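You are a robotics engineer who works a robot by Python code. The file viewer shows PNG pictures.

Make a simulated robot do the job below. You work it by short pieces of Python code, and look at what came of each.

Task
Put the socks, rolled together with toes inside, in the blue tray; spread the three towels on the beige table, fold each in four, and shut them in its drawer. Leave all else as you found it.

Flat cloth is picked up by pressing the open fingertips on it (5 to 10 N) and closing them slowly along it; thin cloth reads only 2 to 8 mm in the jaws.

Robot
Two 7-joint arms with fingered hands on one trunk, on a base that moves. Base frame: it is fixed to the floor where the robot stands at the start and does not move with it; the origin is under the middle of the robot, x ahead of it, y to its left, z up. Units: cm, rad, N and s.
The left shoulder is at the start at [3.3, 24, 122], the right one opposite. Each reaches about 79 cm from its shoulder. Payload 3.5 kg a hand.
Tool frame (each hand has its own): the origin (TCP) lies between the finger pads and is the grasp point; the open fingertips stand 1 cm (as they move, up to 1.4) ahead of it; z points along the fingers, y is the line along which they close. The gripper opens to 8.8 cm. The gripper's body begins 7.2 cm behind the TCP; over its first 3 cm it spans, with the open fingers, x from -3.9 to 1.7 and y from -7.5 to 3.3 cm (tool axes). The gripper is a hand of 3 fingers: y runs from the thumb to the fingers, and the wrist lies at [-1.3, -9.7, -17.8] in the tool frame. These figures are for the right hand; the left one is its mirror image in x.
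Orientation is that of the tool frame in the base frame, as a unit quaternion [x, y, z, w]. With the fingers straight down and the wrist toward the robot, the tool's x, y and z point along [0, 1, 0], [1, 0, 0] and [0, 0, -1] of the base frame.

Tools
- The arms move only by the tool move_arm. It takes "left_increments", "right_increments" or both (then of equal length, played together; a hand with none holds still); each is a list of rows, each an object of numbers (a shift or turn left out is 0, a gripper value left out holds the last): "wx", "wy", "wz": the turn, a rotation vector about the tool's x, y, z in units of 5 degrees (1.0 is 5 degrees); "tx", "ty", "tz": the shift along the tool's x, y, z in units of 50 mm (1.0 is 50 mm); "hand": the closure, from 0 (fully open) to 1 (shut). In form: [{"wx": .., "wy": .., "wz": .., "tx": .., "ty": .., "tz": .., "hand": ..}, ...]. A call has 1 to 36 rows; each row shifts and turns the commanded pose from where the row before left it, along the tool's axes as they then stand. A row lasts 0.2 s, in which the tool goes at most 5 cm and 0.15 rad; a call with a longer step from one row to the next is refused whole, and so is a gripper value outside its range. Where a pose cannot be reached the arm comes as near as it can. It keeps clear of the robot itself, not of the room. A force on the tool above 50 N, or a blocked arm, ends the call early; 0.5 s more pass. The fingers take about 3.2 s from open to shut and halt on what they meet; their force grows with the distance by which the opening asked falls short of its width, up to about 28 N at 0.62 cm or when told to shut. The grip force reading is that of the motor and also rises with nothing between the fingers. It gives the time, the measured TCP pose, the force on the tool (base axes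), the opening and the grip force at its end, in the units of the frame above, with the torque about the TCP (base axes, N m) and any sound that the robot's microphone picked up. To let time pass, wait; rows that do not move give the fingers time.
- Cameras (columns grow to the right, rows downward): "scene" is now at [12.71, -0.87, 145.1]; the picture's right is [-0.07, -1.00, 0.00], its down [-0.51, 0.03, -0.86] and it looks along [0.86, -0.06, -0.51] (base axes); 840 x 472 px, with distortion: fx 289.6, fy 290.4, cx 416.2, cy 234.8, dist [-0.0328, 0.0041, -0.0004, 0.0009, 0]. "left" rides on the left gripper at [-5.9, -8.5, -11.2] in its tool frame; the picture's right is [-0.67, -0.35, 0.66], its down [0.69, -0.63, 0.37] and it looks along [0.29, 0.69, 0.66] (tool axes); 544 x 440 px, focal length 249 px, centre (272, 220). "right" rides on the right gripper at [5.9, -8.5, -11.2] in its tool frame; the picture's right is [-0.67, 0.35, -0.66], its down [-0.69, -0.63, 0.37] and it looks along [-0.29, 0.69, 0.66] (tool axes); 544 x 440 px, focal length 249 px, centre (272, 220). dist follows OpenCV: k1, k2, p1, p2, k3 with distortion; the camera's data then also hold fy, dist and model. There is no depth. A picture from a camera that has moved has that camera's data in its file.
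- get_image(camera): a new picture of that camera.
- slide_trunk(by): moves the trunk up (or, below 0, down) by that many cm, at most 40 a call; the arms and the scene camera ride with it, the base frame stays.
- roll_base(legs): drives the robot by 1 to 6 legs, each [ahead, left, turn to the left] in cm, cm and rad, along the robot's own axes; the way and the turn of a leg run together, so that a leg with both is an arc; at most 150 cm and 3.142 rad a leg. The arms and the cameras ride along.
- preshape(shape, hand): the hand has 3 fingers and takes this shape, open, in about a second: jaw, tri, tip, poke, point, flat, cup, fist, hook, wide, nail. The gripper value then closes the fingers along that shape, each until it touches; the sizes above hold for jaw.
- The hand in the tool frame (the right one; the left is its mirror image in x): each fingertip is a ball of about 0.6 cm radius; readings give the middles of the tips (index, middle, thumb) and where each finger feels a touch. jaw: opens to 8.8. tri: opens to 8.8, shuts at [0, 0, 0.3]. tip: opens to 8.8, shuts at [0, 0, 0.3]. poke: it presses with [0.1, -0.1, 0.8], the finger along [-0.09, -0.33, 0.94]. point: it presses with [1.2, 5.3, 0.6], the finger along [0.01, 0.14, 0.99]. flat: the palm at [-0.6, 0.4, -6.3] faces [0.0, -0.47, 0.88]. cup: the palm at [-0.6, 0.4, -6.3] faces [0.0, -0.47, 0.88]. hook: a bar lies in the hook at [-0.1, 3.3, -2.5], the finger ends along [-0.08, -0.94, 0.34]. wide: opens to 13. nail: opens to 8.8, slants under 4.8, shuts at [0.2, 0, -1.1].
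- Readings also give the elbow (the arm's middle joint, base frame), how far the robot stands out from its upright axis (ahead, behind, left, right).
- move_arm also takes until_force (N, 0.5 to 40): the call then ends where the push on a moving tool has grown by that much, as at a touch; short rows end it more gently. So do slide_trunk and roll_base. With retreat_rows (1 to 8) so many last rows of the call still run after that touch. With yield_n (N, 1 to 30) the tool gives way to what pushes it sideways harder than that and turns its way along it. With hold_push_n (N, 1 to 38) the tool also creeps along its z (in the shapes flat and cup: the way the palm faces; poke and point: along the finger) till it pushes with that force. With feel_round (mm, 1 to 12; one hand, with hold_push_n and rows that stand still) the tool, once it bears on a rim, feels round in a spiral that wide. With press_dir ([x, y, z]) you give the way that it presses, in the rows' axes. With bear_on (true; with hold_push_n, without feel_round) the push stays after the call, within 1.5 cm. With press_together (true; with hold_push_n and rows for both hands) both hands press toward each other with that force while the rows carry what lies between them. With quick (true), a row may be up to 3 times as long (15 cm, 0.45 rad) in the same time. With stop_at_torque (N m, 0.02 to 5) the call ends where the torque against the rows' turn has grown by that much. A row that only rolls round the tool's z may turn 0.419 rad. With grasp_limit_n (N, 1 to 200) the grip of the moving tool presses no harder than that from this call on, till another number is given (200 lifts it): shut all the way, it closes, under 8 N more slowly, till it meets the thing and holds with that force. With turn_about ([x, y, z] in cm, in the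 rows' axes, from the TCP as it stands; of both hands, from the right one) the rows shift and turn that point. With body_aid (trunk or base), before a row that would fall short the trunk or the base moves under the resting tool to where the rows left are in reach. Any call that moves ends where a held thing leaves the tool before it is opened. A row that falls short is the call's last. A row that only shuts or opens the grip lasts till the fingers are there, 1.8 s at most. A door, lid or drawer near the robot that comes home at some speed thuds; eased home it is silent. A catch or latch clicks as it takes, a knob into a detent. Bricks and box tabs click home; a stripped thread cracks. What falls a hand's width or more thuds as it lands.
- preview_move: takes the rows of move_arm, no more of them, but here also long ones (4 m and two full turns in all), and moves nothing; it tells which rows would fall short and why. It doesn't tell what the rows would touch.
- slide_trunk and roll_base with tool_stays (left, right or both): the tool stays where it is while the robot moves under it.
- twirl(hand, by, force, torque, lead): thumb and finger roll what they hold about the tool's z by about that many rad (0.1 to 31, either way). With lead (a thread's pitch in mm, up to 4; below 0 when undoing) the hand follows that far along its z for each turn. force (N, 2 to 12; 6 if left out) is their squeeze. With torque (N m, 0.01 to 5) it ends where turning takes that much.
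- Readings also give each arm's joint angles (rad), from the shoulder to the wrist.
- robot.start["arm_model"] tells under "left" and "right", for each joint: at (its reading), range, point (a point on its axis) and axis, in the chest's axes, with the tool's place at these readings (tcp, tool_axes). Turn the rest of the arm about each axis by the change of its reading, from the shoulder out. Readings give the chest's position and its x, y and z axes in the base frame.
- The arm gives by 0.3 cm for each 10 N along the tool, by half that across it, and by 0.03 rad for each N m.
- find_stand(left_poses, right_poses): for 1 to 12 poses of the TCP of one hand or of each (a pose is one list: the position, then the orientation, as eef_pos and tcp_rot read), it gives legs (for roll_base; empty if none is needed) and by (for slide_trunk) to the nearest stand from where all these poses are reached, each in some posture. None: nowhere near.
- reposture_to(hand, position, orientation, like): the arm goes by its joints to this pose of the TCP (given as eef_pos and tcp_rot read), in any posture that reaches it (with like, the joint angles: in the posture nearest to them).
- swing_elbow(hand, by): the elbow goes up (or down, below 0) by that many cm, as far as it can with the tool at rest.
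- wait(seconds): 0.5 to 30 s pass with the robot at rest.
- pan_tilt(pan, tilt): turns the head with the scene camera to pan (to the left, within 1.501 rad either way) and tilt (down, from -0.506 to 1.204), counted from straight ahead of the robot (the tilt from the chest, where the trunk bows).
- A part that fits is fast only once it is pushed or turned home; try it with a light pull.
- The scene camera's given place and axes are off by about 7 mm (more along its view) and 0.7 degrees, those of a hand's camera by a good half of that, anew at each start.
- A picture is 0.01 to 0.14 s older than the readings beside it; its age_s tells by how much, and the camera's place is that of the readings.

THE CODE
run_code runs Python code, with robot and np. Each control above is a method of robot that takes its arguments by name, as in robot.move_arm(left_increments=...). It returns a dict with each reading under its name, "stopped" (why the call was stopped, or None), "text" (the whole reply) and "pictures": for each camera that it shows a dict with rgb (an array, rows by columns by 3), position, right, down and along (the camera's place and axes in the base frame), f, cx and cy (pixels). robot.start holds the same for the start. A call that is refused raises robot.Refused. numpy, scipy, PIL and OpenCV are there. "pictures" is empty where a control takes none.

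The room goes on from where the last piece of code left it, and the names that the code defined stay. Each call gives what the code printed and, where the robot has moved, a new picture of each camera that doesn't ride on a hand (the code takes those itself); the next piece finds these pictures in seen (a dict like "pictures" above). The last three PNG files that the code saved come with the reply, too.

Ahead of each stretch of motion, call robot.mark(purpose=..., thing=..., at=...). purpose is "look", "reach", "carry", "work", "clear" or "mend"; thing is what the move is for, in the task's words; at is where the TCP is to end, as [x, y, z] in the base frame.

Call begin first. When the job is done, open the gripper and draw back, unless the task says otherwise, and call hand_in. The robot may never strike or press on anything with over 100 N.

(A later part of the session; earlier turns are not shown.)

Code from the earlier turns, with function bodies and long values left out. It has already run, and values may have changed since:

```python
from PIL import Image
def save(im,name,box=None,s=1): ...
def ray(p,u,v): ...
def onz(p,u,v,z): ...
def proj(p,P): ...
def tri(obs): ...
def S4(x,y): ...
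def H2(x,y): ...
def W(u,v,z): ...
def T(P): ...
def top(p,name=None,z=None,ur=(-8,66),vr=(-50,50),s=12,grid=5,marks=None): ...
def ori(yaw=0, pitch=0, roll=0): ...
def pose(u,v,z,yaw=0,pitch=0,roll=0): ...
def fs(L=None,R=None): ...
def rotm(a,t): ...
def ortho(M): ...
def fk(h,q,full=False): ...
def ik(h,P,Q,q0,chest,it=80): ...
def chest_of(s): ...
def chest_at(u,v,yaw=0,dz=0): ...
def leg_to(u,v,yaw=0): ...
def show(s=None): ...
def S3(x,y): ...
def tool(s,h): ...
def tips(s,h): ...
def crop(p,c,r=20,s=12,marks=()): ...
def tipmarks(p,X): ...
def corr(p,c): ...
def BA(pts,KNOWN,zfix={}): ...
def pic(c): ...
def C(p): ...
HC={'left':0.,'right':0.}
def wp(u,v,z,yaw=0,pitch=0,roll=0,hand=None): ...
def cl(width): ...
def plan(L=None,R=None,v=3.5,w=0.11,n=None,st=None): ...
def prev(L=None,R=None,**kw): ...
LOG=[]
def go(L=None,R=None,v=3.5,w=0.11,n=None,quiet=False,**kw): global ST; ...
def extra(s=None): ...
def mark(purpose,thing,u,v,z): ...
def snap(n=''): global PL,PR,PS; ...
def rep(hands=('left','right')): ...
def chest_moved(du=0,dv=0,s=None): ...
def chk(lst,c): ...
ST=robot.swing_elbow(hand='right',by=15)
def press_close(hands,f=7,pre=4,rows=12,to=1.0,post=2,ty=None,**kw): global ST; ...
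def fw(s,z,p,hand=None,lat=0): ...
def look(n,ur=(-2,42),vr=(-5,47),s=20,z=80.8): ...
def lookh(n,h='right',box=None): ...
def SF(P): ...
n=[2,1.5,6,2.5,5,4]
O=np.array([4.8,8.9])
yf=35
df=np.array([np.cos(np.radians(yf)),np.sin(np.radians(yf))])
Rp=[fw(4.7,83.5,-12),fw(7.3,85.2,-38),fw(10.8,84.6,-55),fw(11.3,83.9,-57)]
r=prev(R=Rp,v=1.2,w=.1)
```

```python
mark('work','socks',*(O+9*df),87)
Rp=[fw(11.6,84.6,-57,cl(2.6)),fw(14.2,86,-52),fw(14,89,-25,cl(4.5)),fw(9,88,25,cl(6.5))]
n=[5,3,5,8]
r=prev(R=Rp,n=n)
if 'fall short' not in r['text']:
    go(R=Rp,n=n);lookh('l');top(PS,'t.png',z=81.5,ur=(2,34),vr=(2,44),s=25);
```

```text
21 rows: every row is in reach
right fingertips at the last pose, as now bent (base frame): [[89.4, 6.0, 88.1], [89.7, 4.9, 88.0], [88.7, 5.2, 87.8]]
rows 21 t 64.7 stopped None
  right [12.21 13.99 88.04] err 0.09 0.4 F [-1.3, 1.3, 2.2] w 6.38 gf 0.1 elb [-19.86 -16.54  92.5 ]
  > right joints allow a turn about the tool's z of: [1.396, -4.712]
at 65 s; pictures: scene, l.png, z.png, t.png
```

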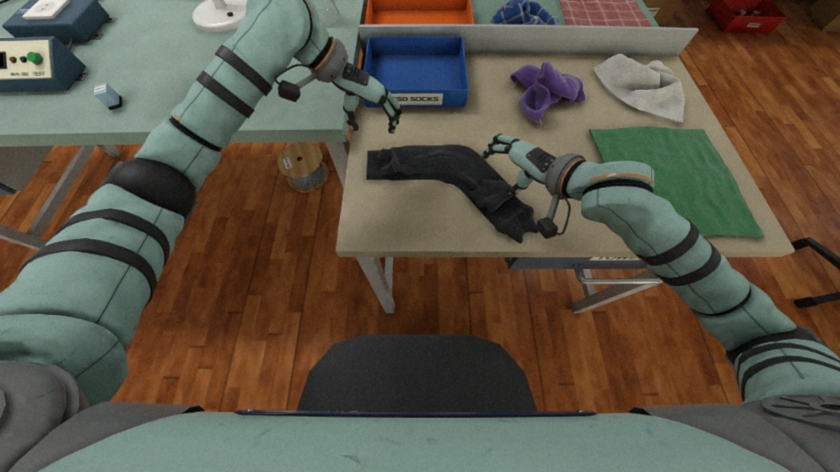

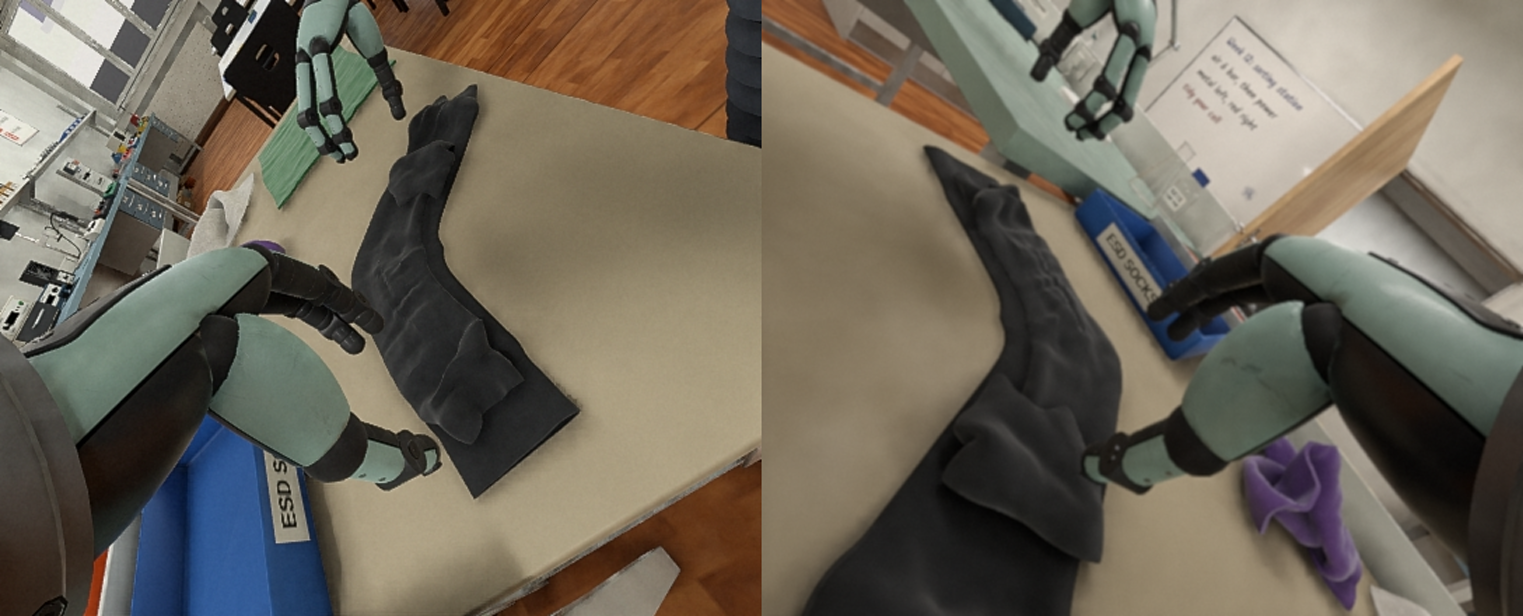

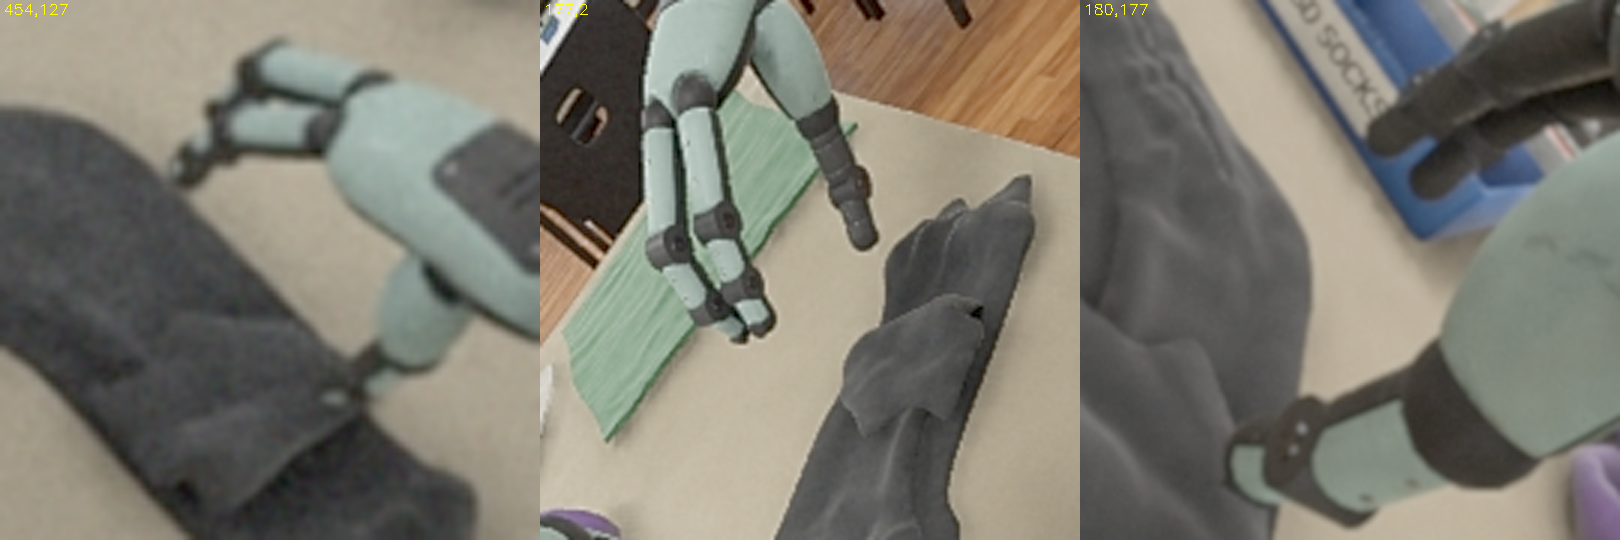

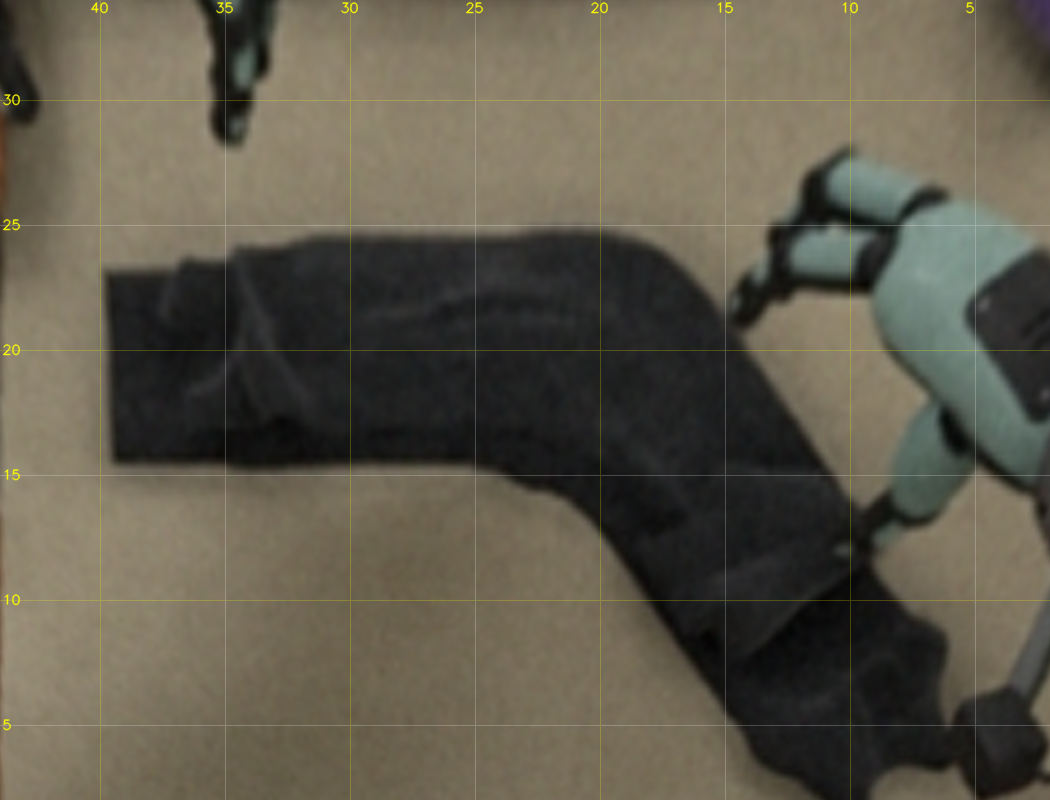

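```python
def zoom(p,X,r,s,g=.55,marks=()):
    c=proj(p,X)[0];m=[tuple(x) for x in proj(p,np.array(marks))] if len(marks) else ()
    im=crop(p,c,r,s,marks=m);return (255*(im/255.)**g).astype(np.uint8)
def avgpic(c,n=6):
    ps=[pic(c) for _ in range(n)];p=ps[0];p['rgb']=np.mean([q['rgb'] for q in ps],0).round().astype(np.uint8);return p
PS=avgpic('scene');PL=avgpic('left')
Image.fromarray(np.hstack([zoom(PS,W(8,11,81),40,9),zoom(PL,W(8,11,81),45,8)])).save('z.png')
print(ST['time_s'],robot.get_image(camera='scene').get('time_s'))
```

```text
64.7 None
at 65 s; pictures: z.png
```

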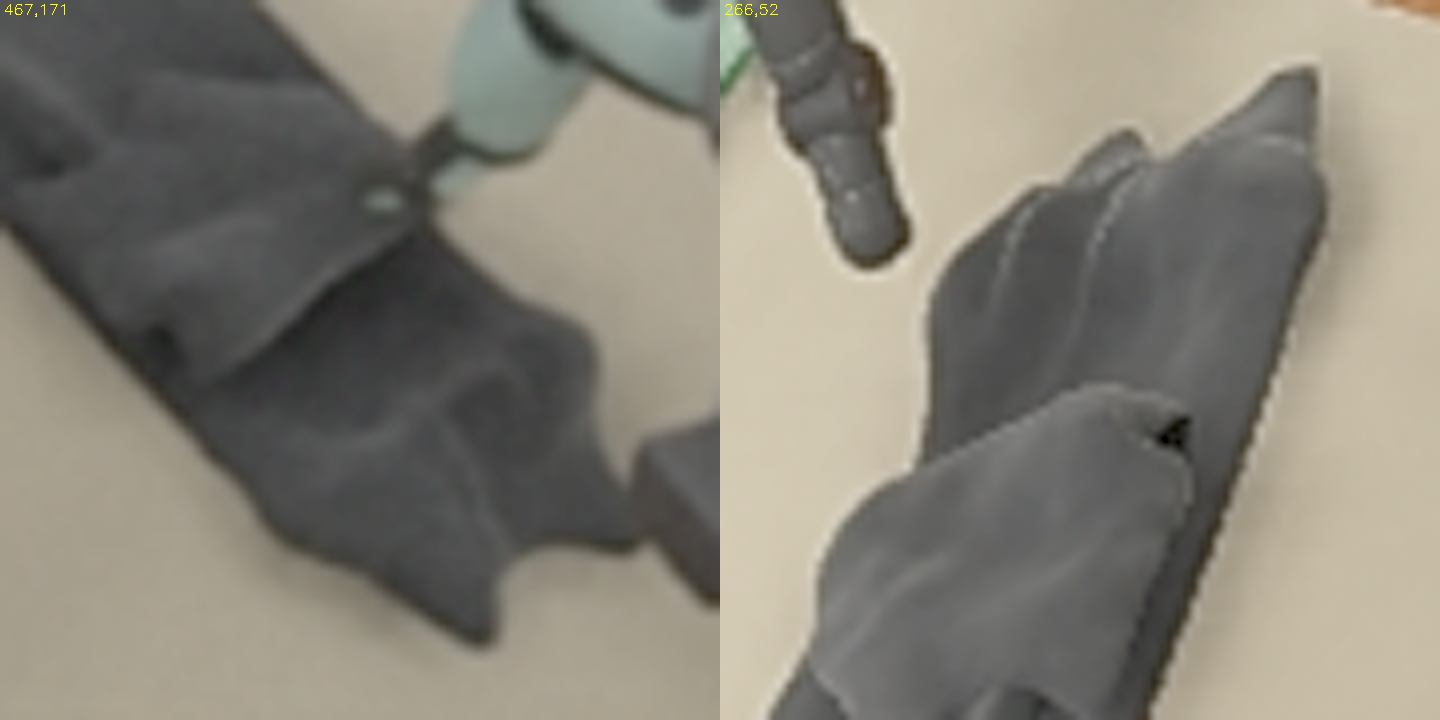

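```python
a=lambda x,y:(PS,467+x/9-.5,171+y/9-.5);b=lambda x,y:(PL,266+(x-720)/8-.5,52+y/8-.5)
for n_,o in dict(tipL=[a(487,645),b(1312,67)],tipR=[a(638,548),b(1130,129)],notch=[a(515,556),b(1168,160)],shL=[a(283,535),b(1325,200)],shR=[a(590,335),b(935,290)],foldL=[a(200,385),b(1185,415)],foldR=[a(425,215),b(870,490)]).items():
    X,e=tri(o);print(n_,T(X),SF(X),e)
top(PS,'t.png',z=80.6,ur=(-2,22),vr=(2,26),s=35,grid=2);
im=np.array(Image.open('t.png'));Image.fromarray((255*(im/255.)**.6).astype(np.uint8)).save('t.png')
```

```text
tipL [ 1.52  9.26 80.41] [-2.48  2.17 80.41] [array([-0.3,  0.4]), array([-0.7,  0.1])]
tipR [ 3.72  5.69 80.49] [-2.72 -2.01 80.49] [array([-0.4,  0.5]), array([-0.8,  0. ])]
notch [ 3.85  8.15 80.53] [-1.21 -0.07 80.53] [array([ 0.6, -1. ]), array([ 1.5, -0.1])]
shL [ 3.84 13.43 81.03] [ 1.82  4.26 81.03] [array([-0.2,  0.3]), array([-0.5,  0. ])]
shR [ 8.41  6.29 81.72] [ 1.46 -4.2  81.72] [array([ 0., -0.]), array([ 0.1, -0. ])]
foldL [ 7.74 14.66 80.93] [ 5.71  3.03 80.93] [array([ 0.4, -0.6]), array([ 1. , -0.1])]
foldR [11.91  9.23 81.45] [ 6.01 -3.81 81.45] [array([ 0.5, -1. ]), array([ 1.4, -0.1])]
at 65 s; pictures: t.png
```

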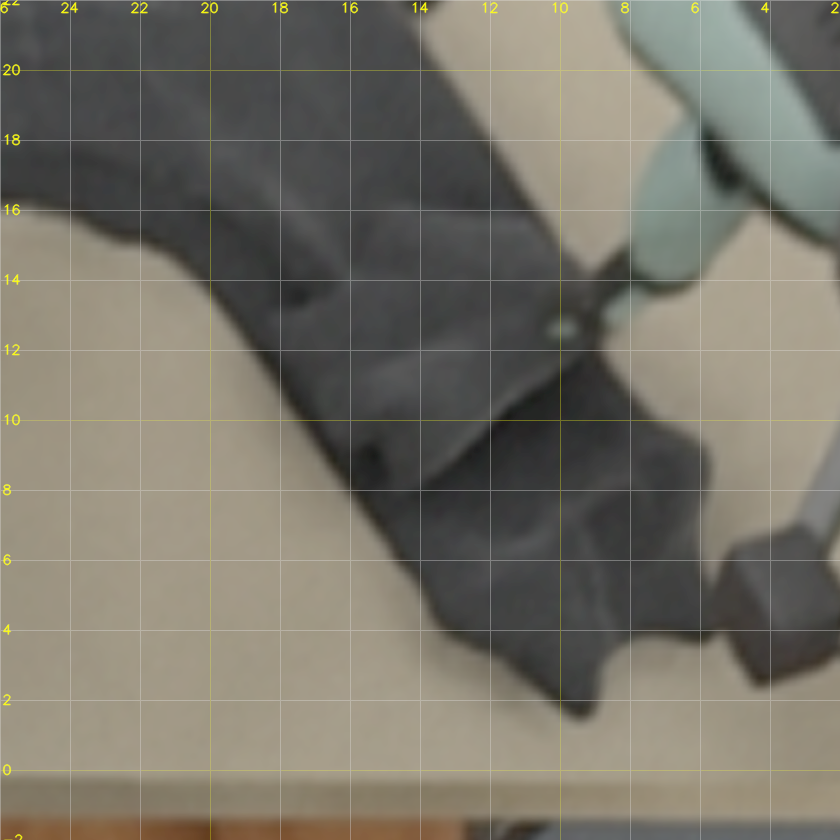

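```python
mark('mend','socks',*(O+1.4*df),81.2)
Rp=[fw(3,86,10,cl(3.5)),fw(1.4,83.3,3,cl(2.7)),fw(1.4,81.7,3)]
r=prev(R=Rp,n=[7,3,2])
if 'fall short' not in r['text']:
    go(R=Rp,n=[7,3,2])
    press_close(['right'],7,pre=4,rows=7,post=1,ty={'right':1.0})
    lookh('m')
```

```text
12 rows: every row is in reach
right fingertips at the last pose, as now bent (base frame): [[85.1, 4.4, 81.5], [85.6, 3.0, 81.6], [78.0, 1.3, 81.3]]
rows 12 t 67.5 stopped None
  right [ 5.89  9.76 81.7 ] err 0.08 0.2 F [-1.9, 1.0, 1.0] w 2.74 gf 0.1 elb [-20.56 -19.32  95.8 ]
  > right joints allow a turn about the tool's z of: [1.745, -4.887]
t 70.5 stopped None
  right [ 6.7  10.36 81.  ] F [-3.9, 0.9, 8.9] w 0.46 gf 28.0 tips [[0.49, 0.61, 0.23], [-0.91, 0.58, 0.19], [-0.03, -0.15, -0.06]]
  > right joints allow a turn about the tool's z of: [1.745, -4.712]
at 70 s; pictures: scene, l.png, z.png
```

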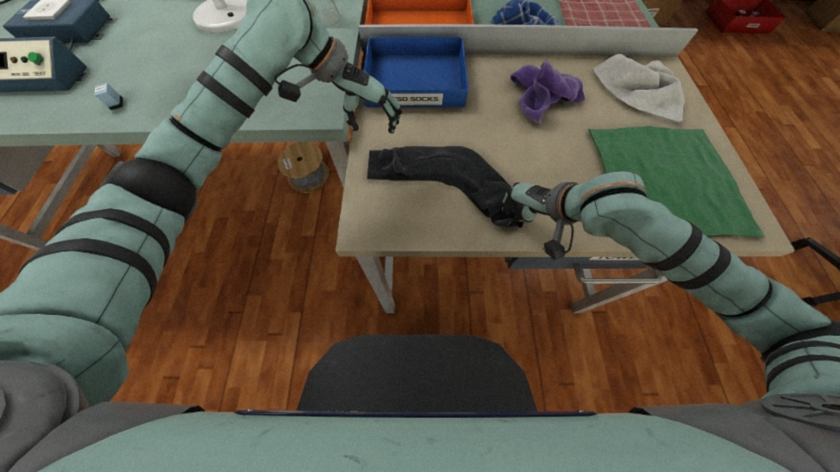

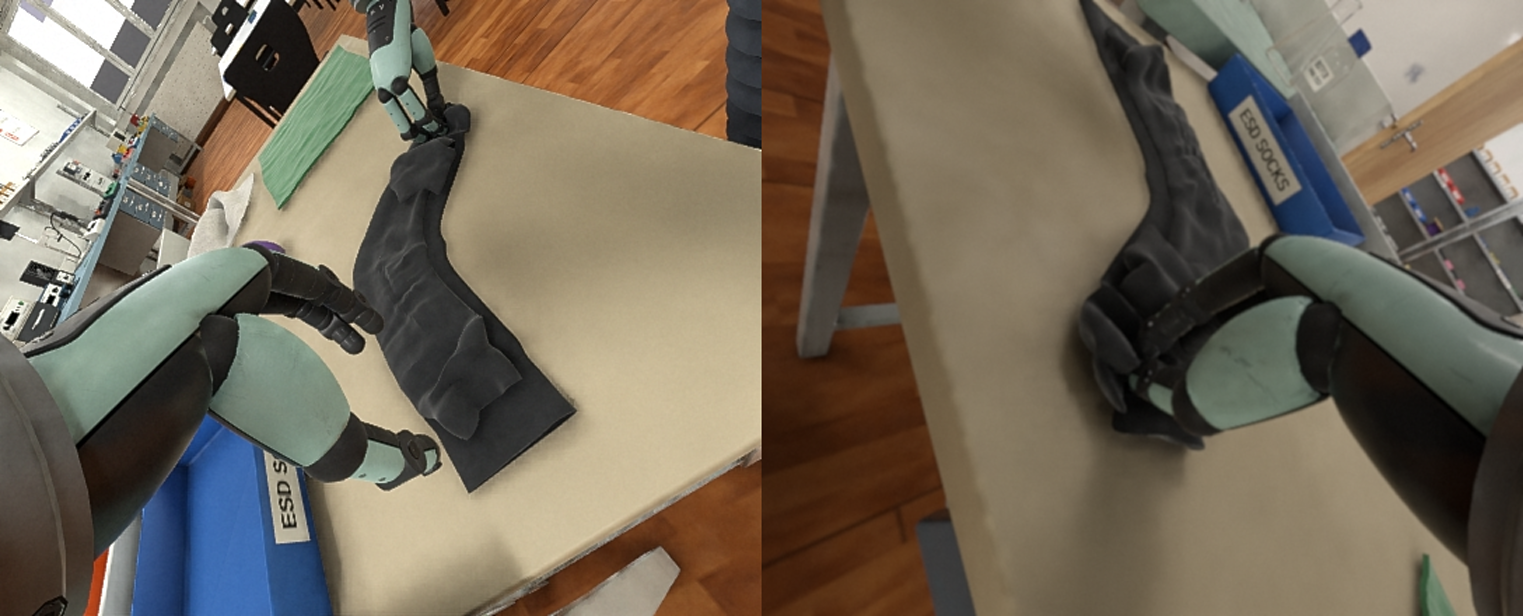

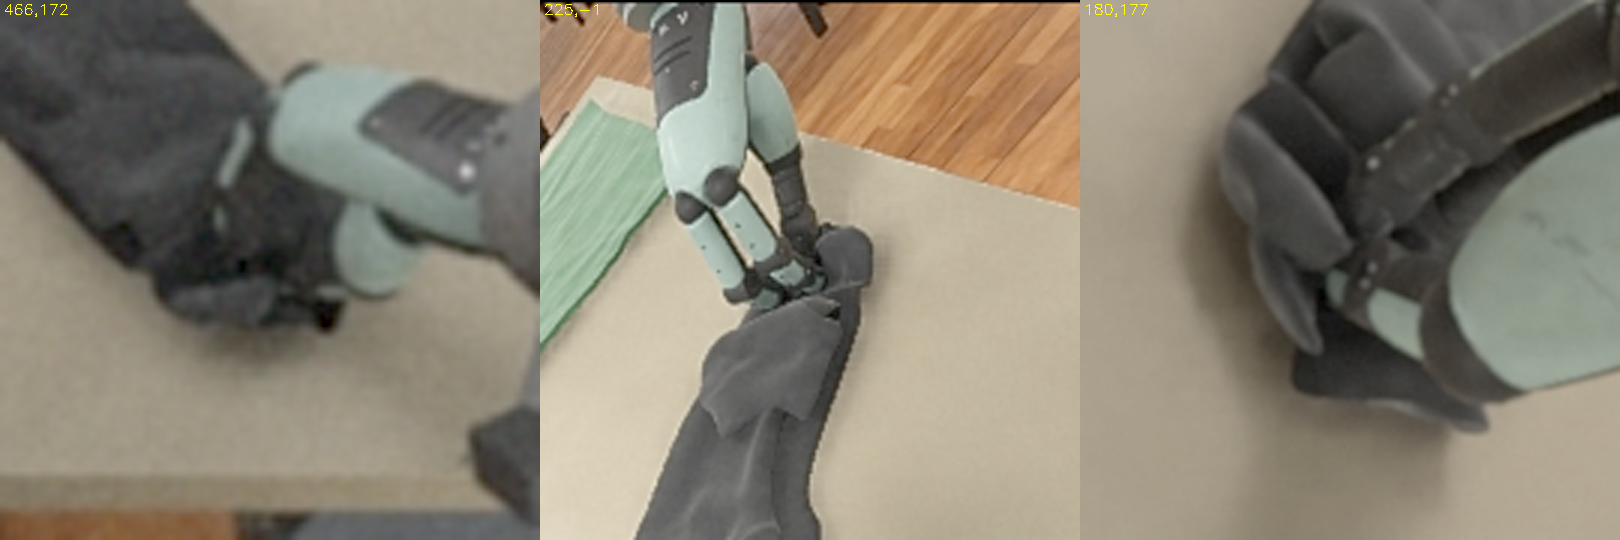

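```python
mark('work','socks',*(O+9.3*df),82)
Rp=[fw(2.9,83,-8),fw(5.6,84.8,-22),fw(8.8,84.3,-25),fw(9.4,82.4,-15)]
r=prev(R=Rp,v=1.2,w=.1)
if 'fall short' not in r['text']:
    go(R=Rp,v=1.2,w=.1)
    ST=robot.move_arm(right_increments=[dict(tz=0.)]*5,hold_push_n=6);rep(['right'])
    lookh('n')
```

```text
10 rows: every row is in reach
right fingertips at the last pose, as now bent (base frame): [[89.6, 5.9, 81.8], [90.1, 4.5, 81.8], [89.1, 5.2, 82.3]]
rows 10 t 73.0 stopped None
  right [12.61 14.31 82.1 ] err 0.32 0.5 F [0.3, -0.2, 0.2] w 0.0 gf 28.3 elb [ -7.79 -12.13  97.4 ]
  > right joints allow a turn about the tool's z of: [1.396, -1.92]
t 74.5 stopped None
  right [12.46 14.24 81.66] F [1.5, 0.6, 5.6] w 0.0 gf 28.1 tips [[0.64, 0.42, 0.29], [-1.21, 0.27, 0.18], [-0.13, -0.07, 0.05]]
  > right joints allow a turn about the tool's z of: [1.222, -1.92]
at 75 s; pictures: scene, l.png, z.png
```

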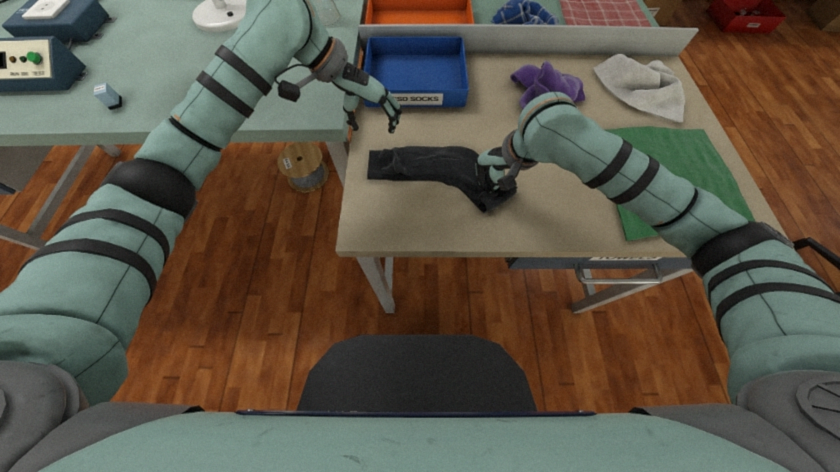

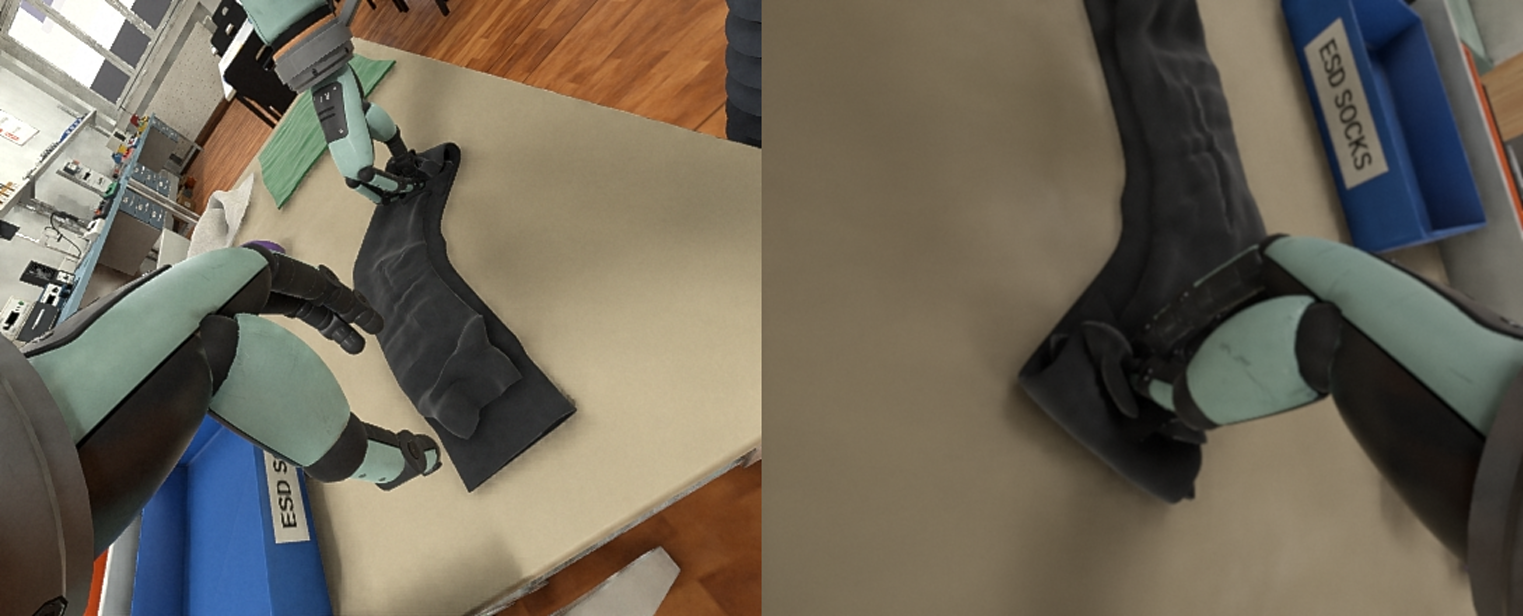

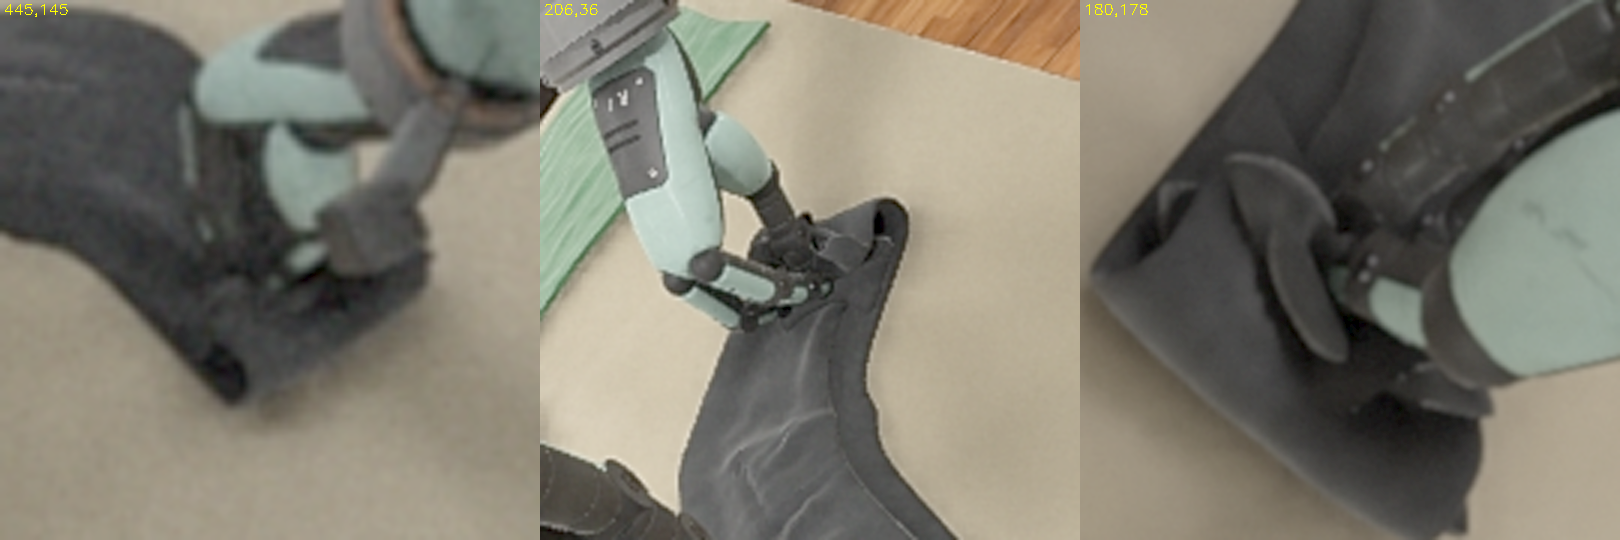

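```python
s0=SF(ST['right_eef_pos'])[0];print(s0)
Rp=[fw(s0+.1,81.9,-8),fw(s0+1.7,82.3,5,cl(3.2)),fw(s0+3,83.3,8),fw(s0+5.5,84.2,12),fw(s0+3.5,87,20,cl(5))]
n=[2,6,2,3,4]
r=prev(R=Rp,n=n)
if 'fall short' not in r['text']:
    go(R=Rp,n=n);lookh('o');
def topg(p,name='t.png',g=.6,**kw):
    im=top(p,None,**kw);im=(255*(im/255.)**g).astype(np.uint8);Image.fromarray(im).save(name)
topg(avgpic('scene',4),z=81.5,ur=(2,32),vr=(2,44),s=25)
```

```text
9.33730147867651
17 rows: every row is in reach
right fingertips at the last pose, as now bent (base frame): [[92.7, 7.1, 86.7], [93.2, 5.4, 86.8], [92.4, 6.3, 86.8]]
rows 17 t 79.6 stopped None
  right [15.32 16.24 86.84] err 0.16 0.3 F [-1.4, 1.7, 0.3] w 4.83 gf 0.0 elb [-14.98 -14.28  92.8 ]
  > right joints allow a turn about the tool's z of: [1.571, -4.712]
at 80 s; pictures: scene, l.png, z.png, t.png
```

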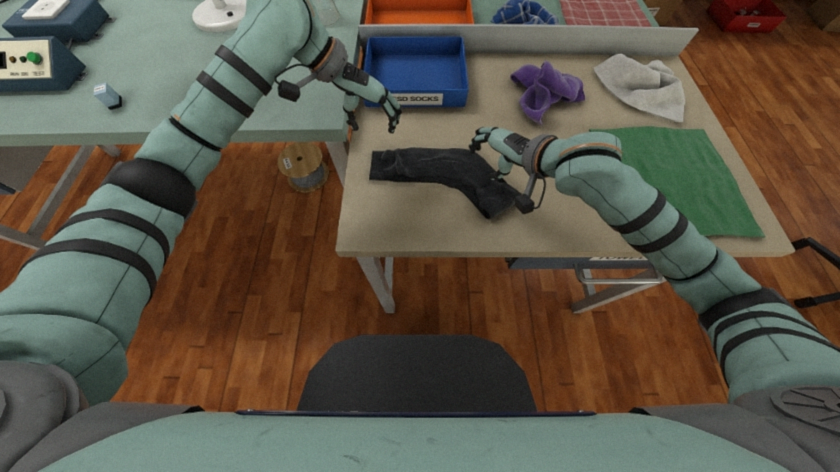

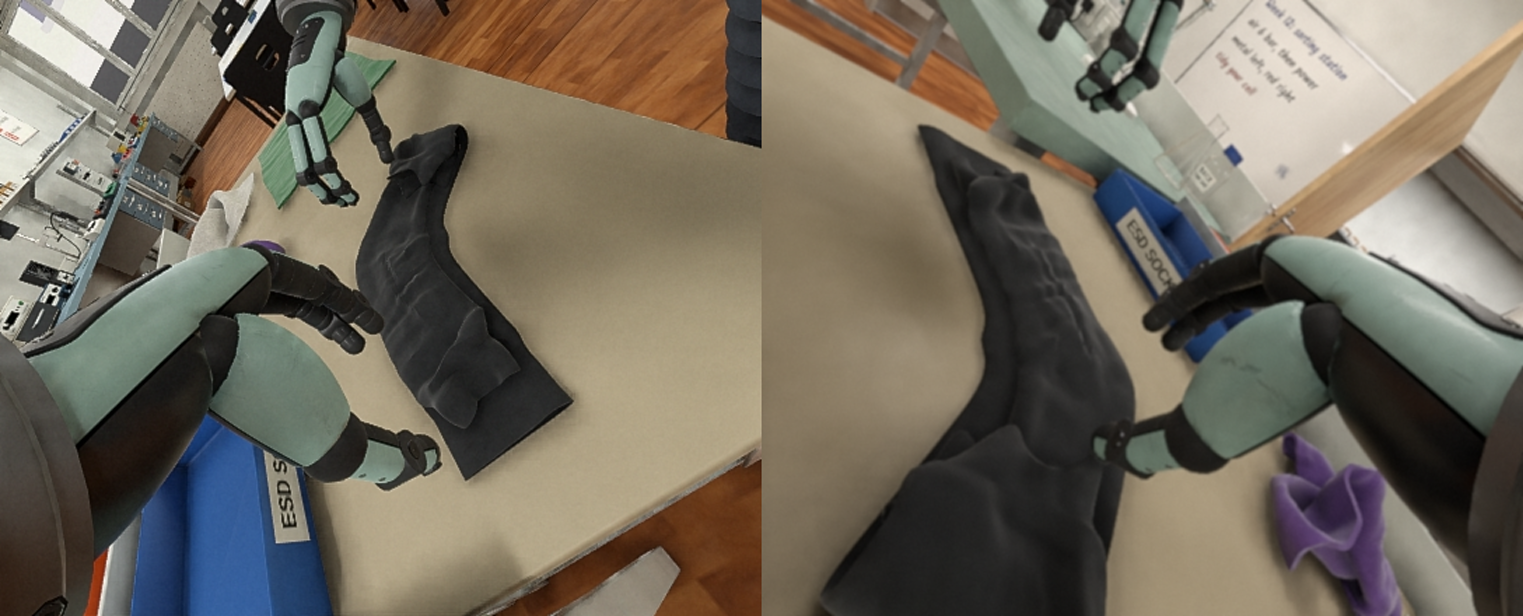

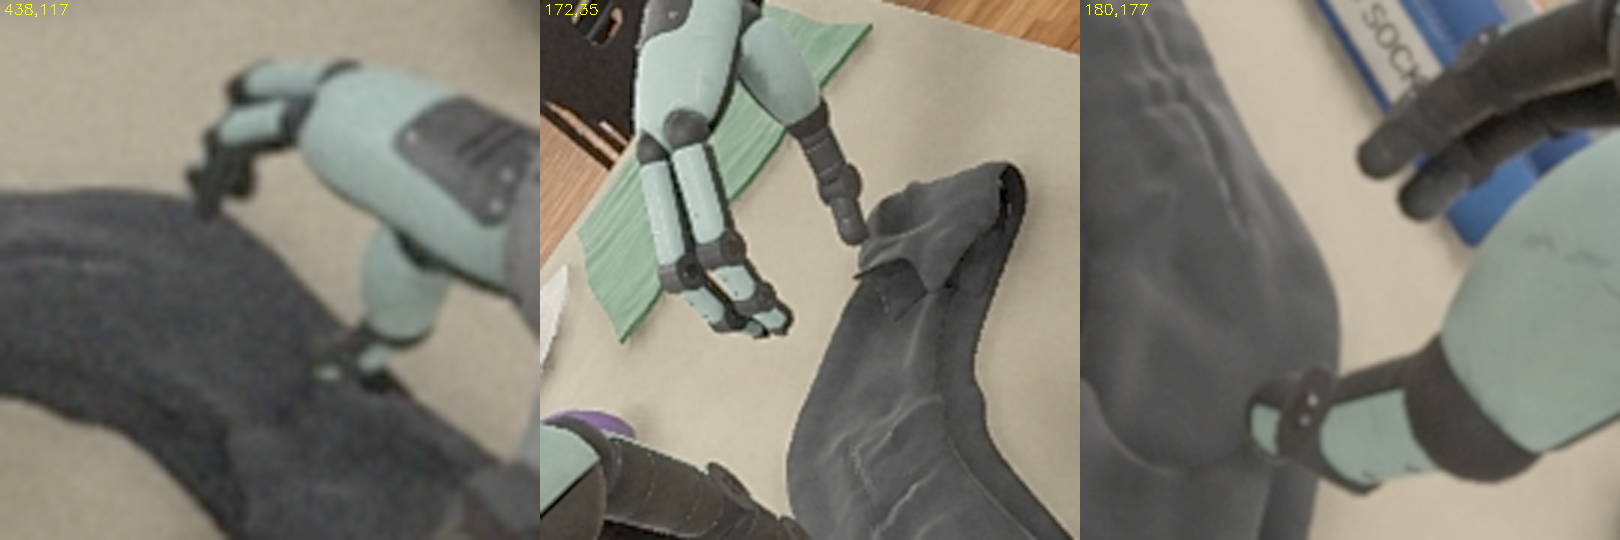

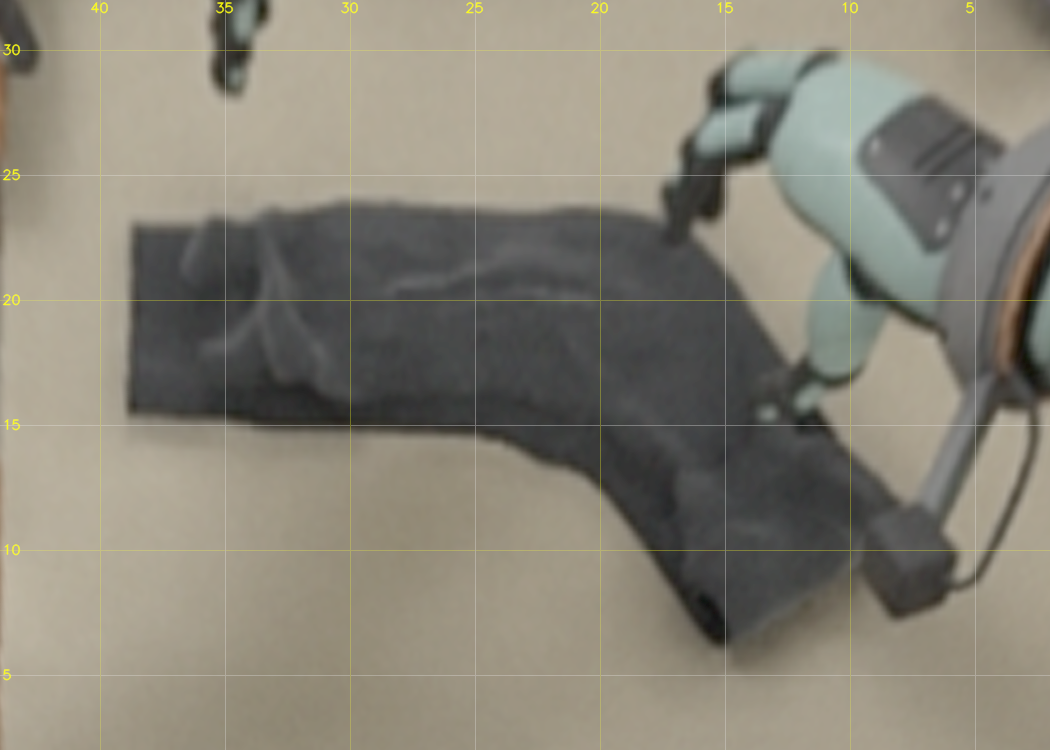

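```python
print([SF(W(*p,81.5)) for p in[(6.3,14.7),(9.8,9.3),(15,11),(13,16.7)]])
def pclose(h,pre,end,f=6,rows=9,post=1,**kw):
    # press, then close along a planned small motion; end=(P,R,hand)
    global ST
    out,_=plan(**{'L' if h=='left' else 'R':[end]},n=[rows])
    r=out[h+'_increments'];g0=HC[h]
    for i,x in enumerate(r): x['hand']=float(g0+(end[2]-g0)*(i+1)/len(r))
    ST=robot.move_arm(**{h+'_increments':[dict(tz=0.)]*pre+r+[dict(tz=0.)]*post},hold_push_n=f,**kw);LOG.append(ST);HC[h]=end[2];rep([h])
mark('work','socks',*(O+5.5*df),81.4)
Rp=[fw(7,86.3,14,cl(4.2)),fw(5.5,84,12),fw(5.5,81.9,12)]
r=prev(R=Rp,n=[3,2,2])
if 'fall short' not in r['text']:
    go(R=Rp,n=[3,2,2]);lookh('p')
```

```text
[array([ 4.56,  3.89, 81.5 ]), array([ 4.33, -2.54, 81.5 ]), array([ 9.56, -4.13, 81.5 ]), array([11.19,  1.69, 81.5 ])]
7 rows: every row is in reach
right fingertips at the last pose, as now bent (base frame): [[88.2, 5.4, 82.3], [88.6, 4.1, 82.3], [82.7, 2.9, 81.0]]
rows 7 t 81.4 stopped None
  right [ 9.29 12.05 81.9 ] err 0.02 0.3 F [-1.9, 1.0, 0.6] w 4.18 gf 0.1 elb [-20.47 -17.33  93.3 ]
  > right joints allow a turn about the tool's z of: [1.571, -4.712]
at 82 s; pictures: scene, l.png, z.png
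```

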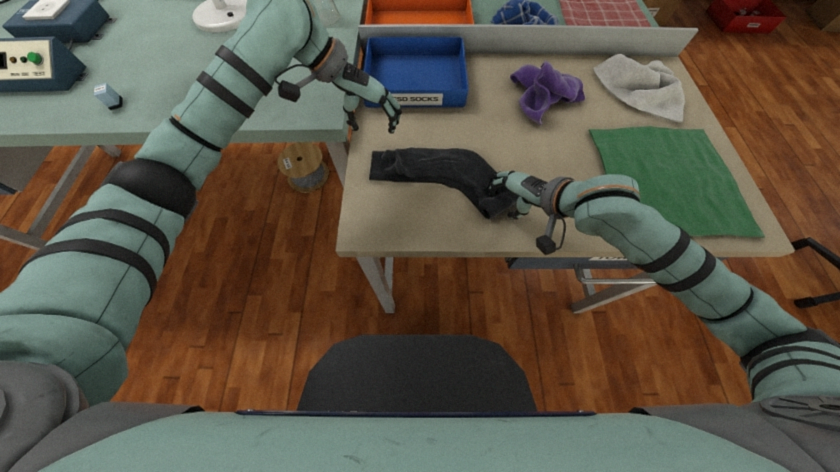

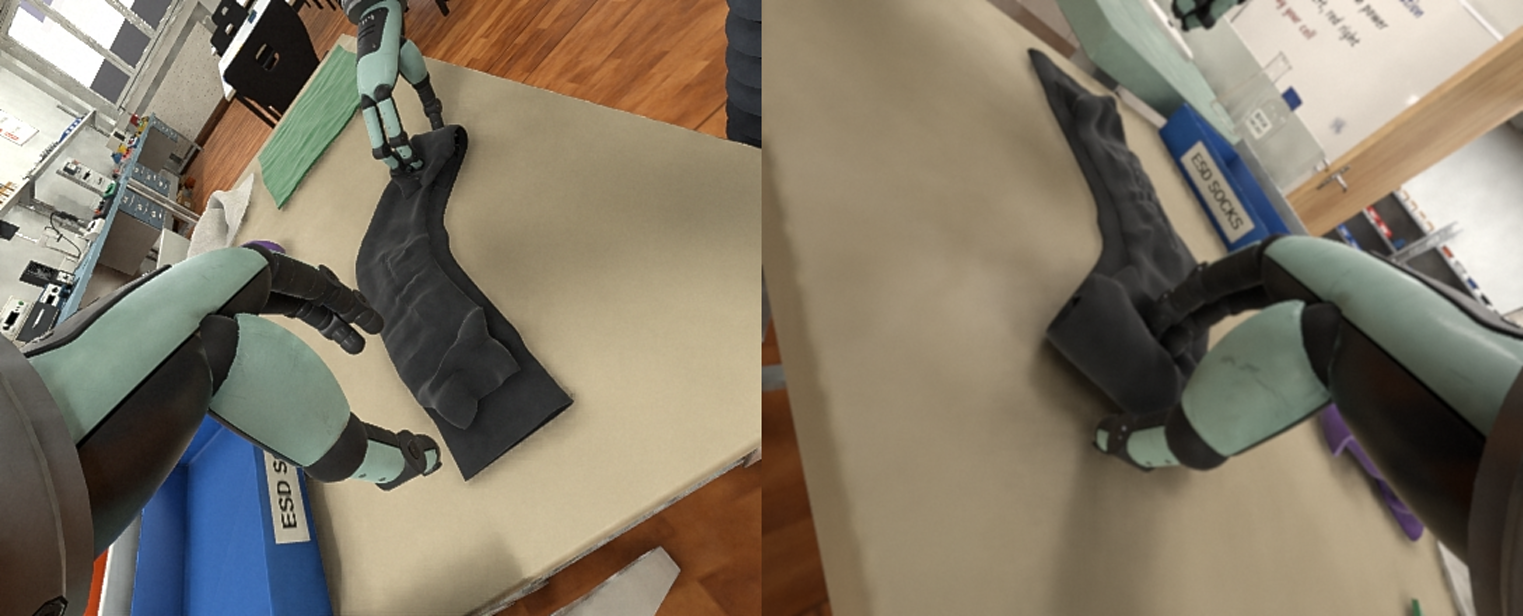

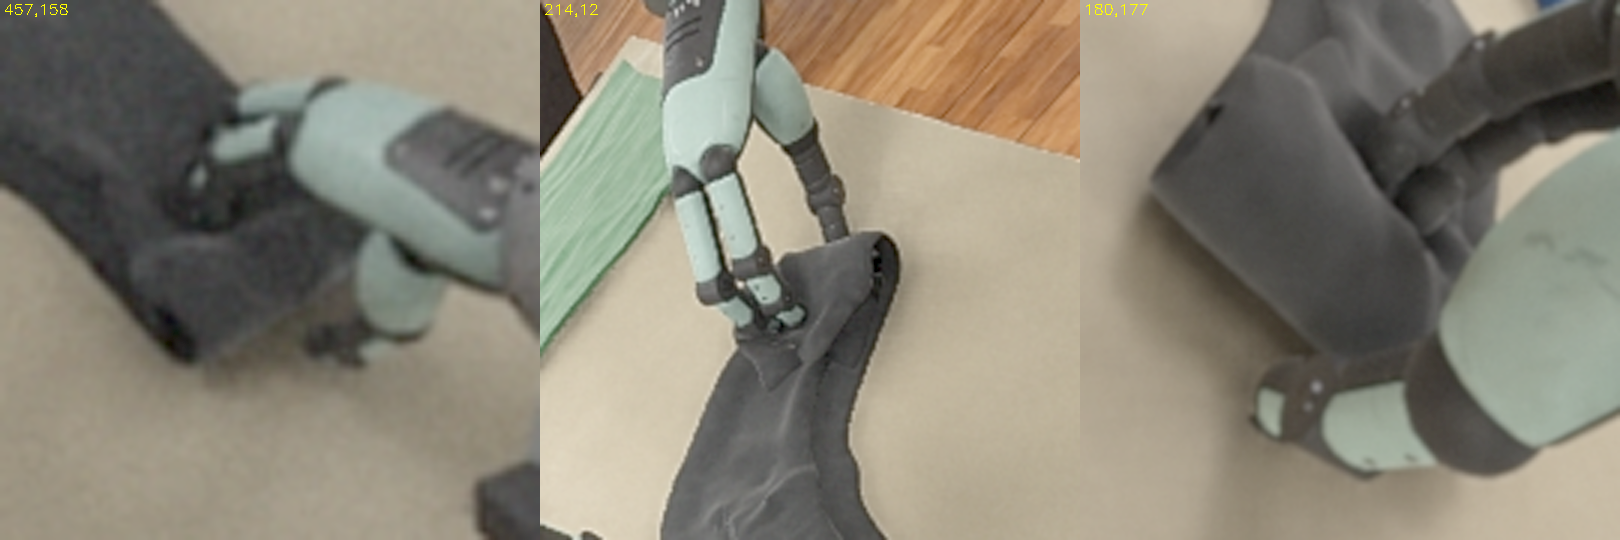

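```python
pclose('right',3,fw(6.3,81.9,24,1.0),f=5,rows=9)
lookh('q')
```

```text
t 85.0 stopped None
  right [10.01 12.53 81.49] F [-4.1, 1.2, 5.0] w 0.8 gf 28.3 tips [[0.64, 1.01, 0.43], [-0.96, 1.02, 0.33], [0.23, -0.44, -0.01]]
  > right joints allow a turn about the tool's z of: [1.222, -0.524]
at 85 s; pictures: scene, l.png, z.png
```

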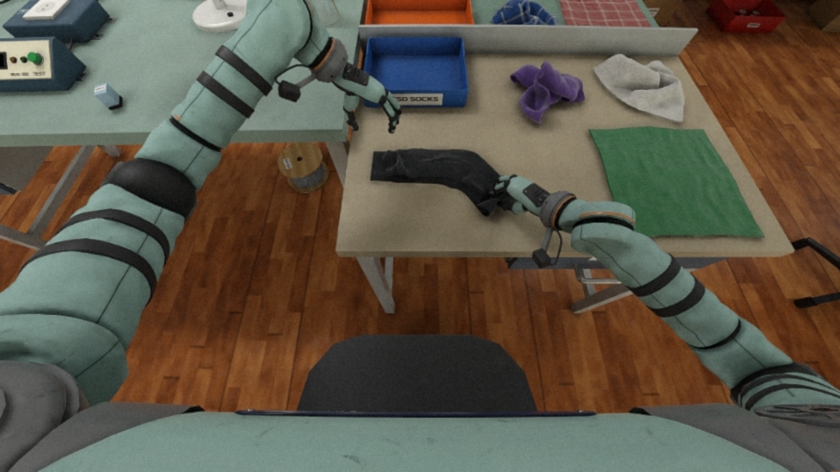

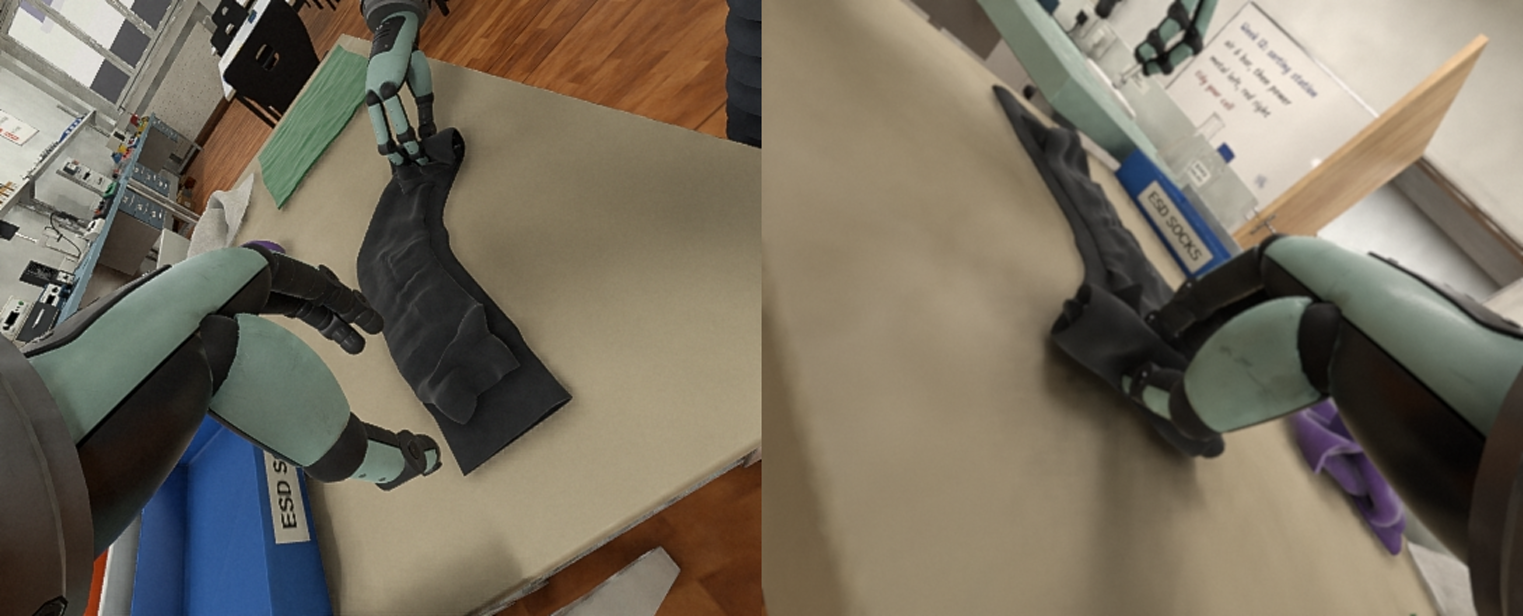

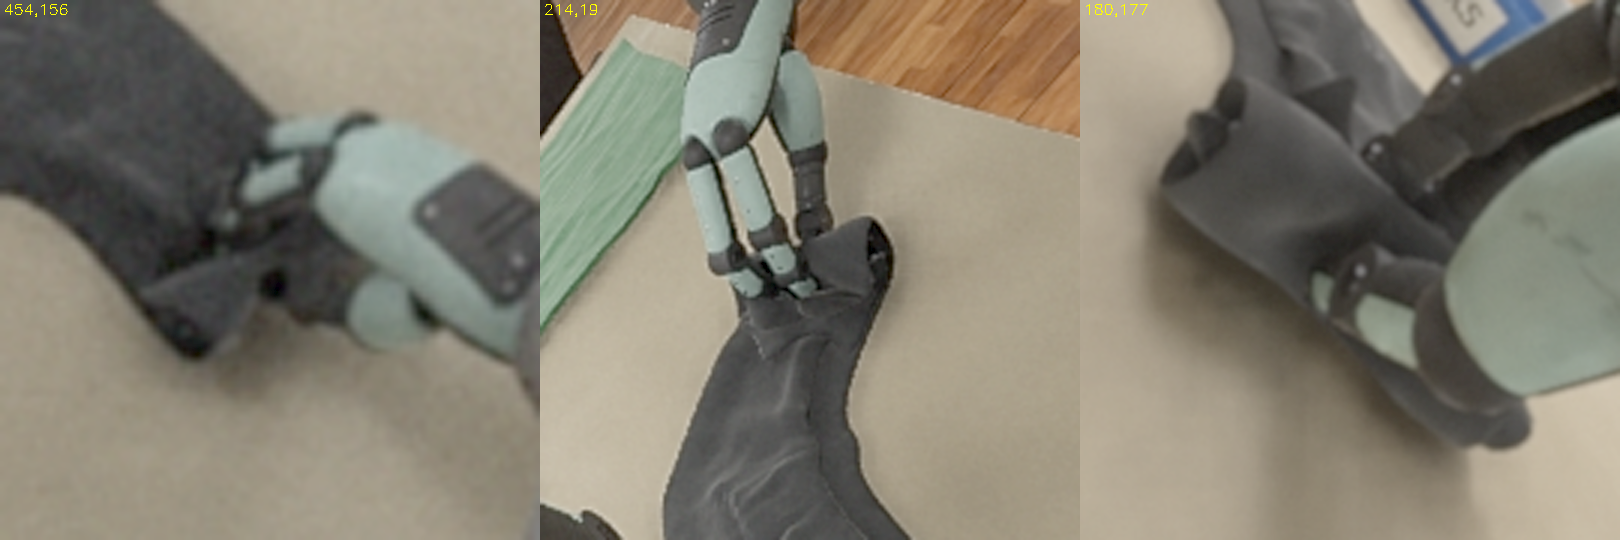

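```python
mark('work','socks',16.4,18.5,83)
Rp=[wp(10.4,12.9,83.9,36,5),wp(13,15.3,85.6,42,-25),wp(15.6,17.7,84.8,48,-42),wp(16.5,18.6,83.3,51,-40)]
r=prev(R=Rp,v=1.1,w=.1)
if 'fall short' not in r['text']:
    go(R=Rp,v=1.1,w=.1);lookh('r')
```

```text
14 rows: every row is in reach
right fingertips at the last pose, as now bent (base frame): [[94.3, 9.2, 82.2], [95.3, 7.9, 82.4], [93.8, 8.4, 83.5]]
rows 14 t 88.8 stopped None
  right [16.49 18.65 83.26] err 0.06 0.1 F [0.5, 1.1, -1.9] w 0.34 gf 28.1 elb [  0.87  -0.88 103.1 ]
  > right joints allow a turn about the tool's z of: [1.396, -0.873]
at 89 s; pictures: scene, l.png, z.png
```

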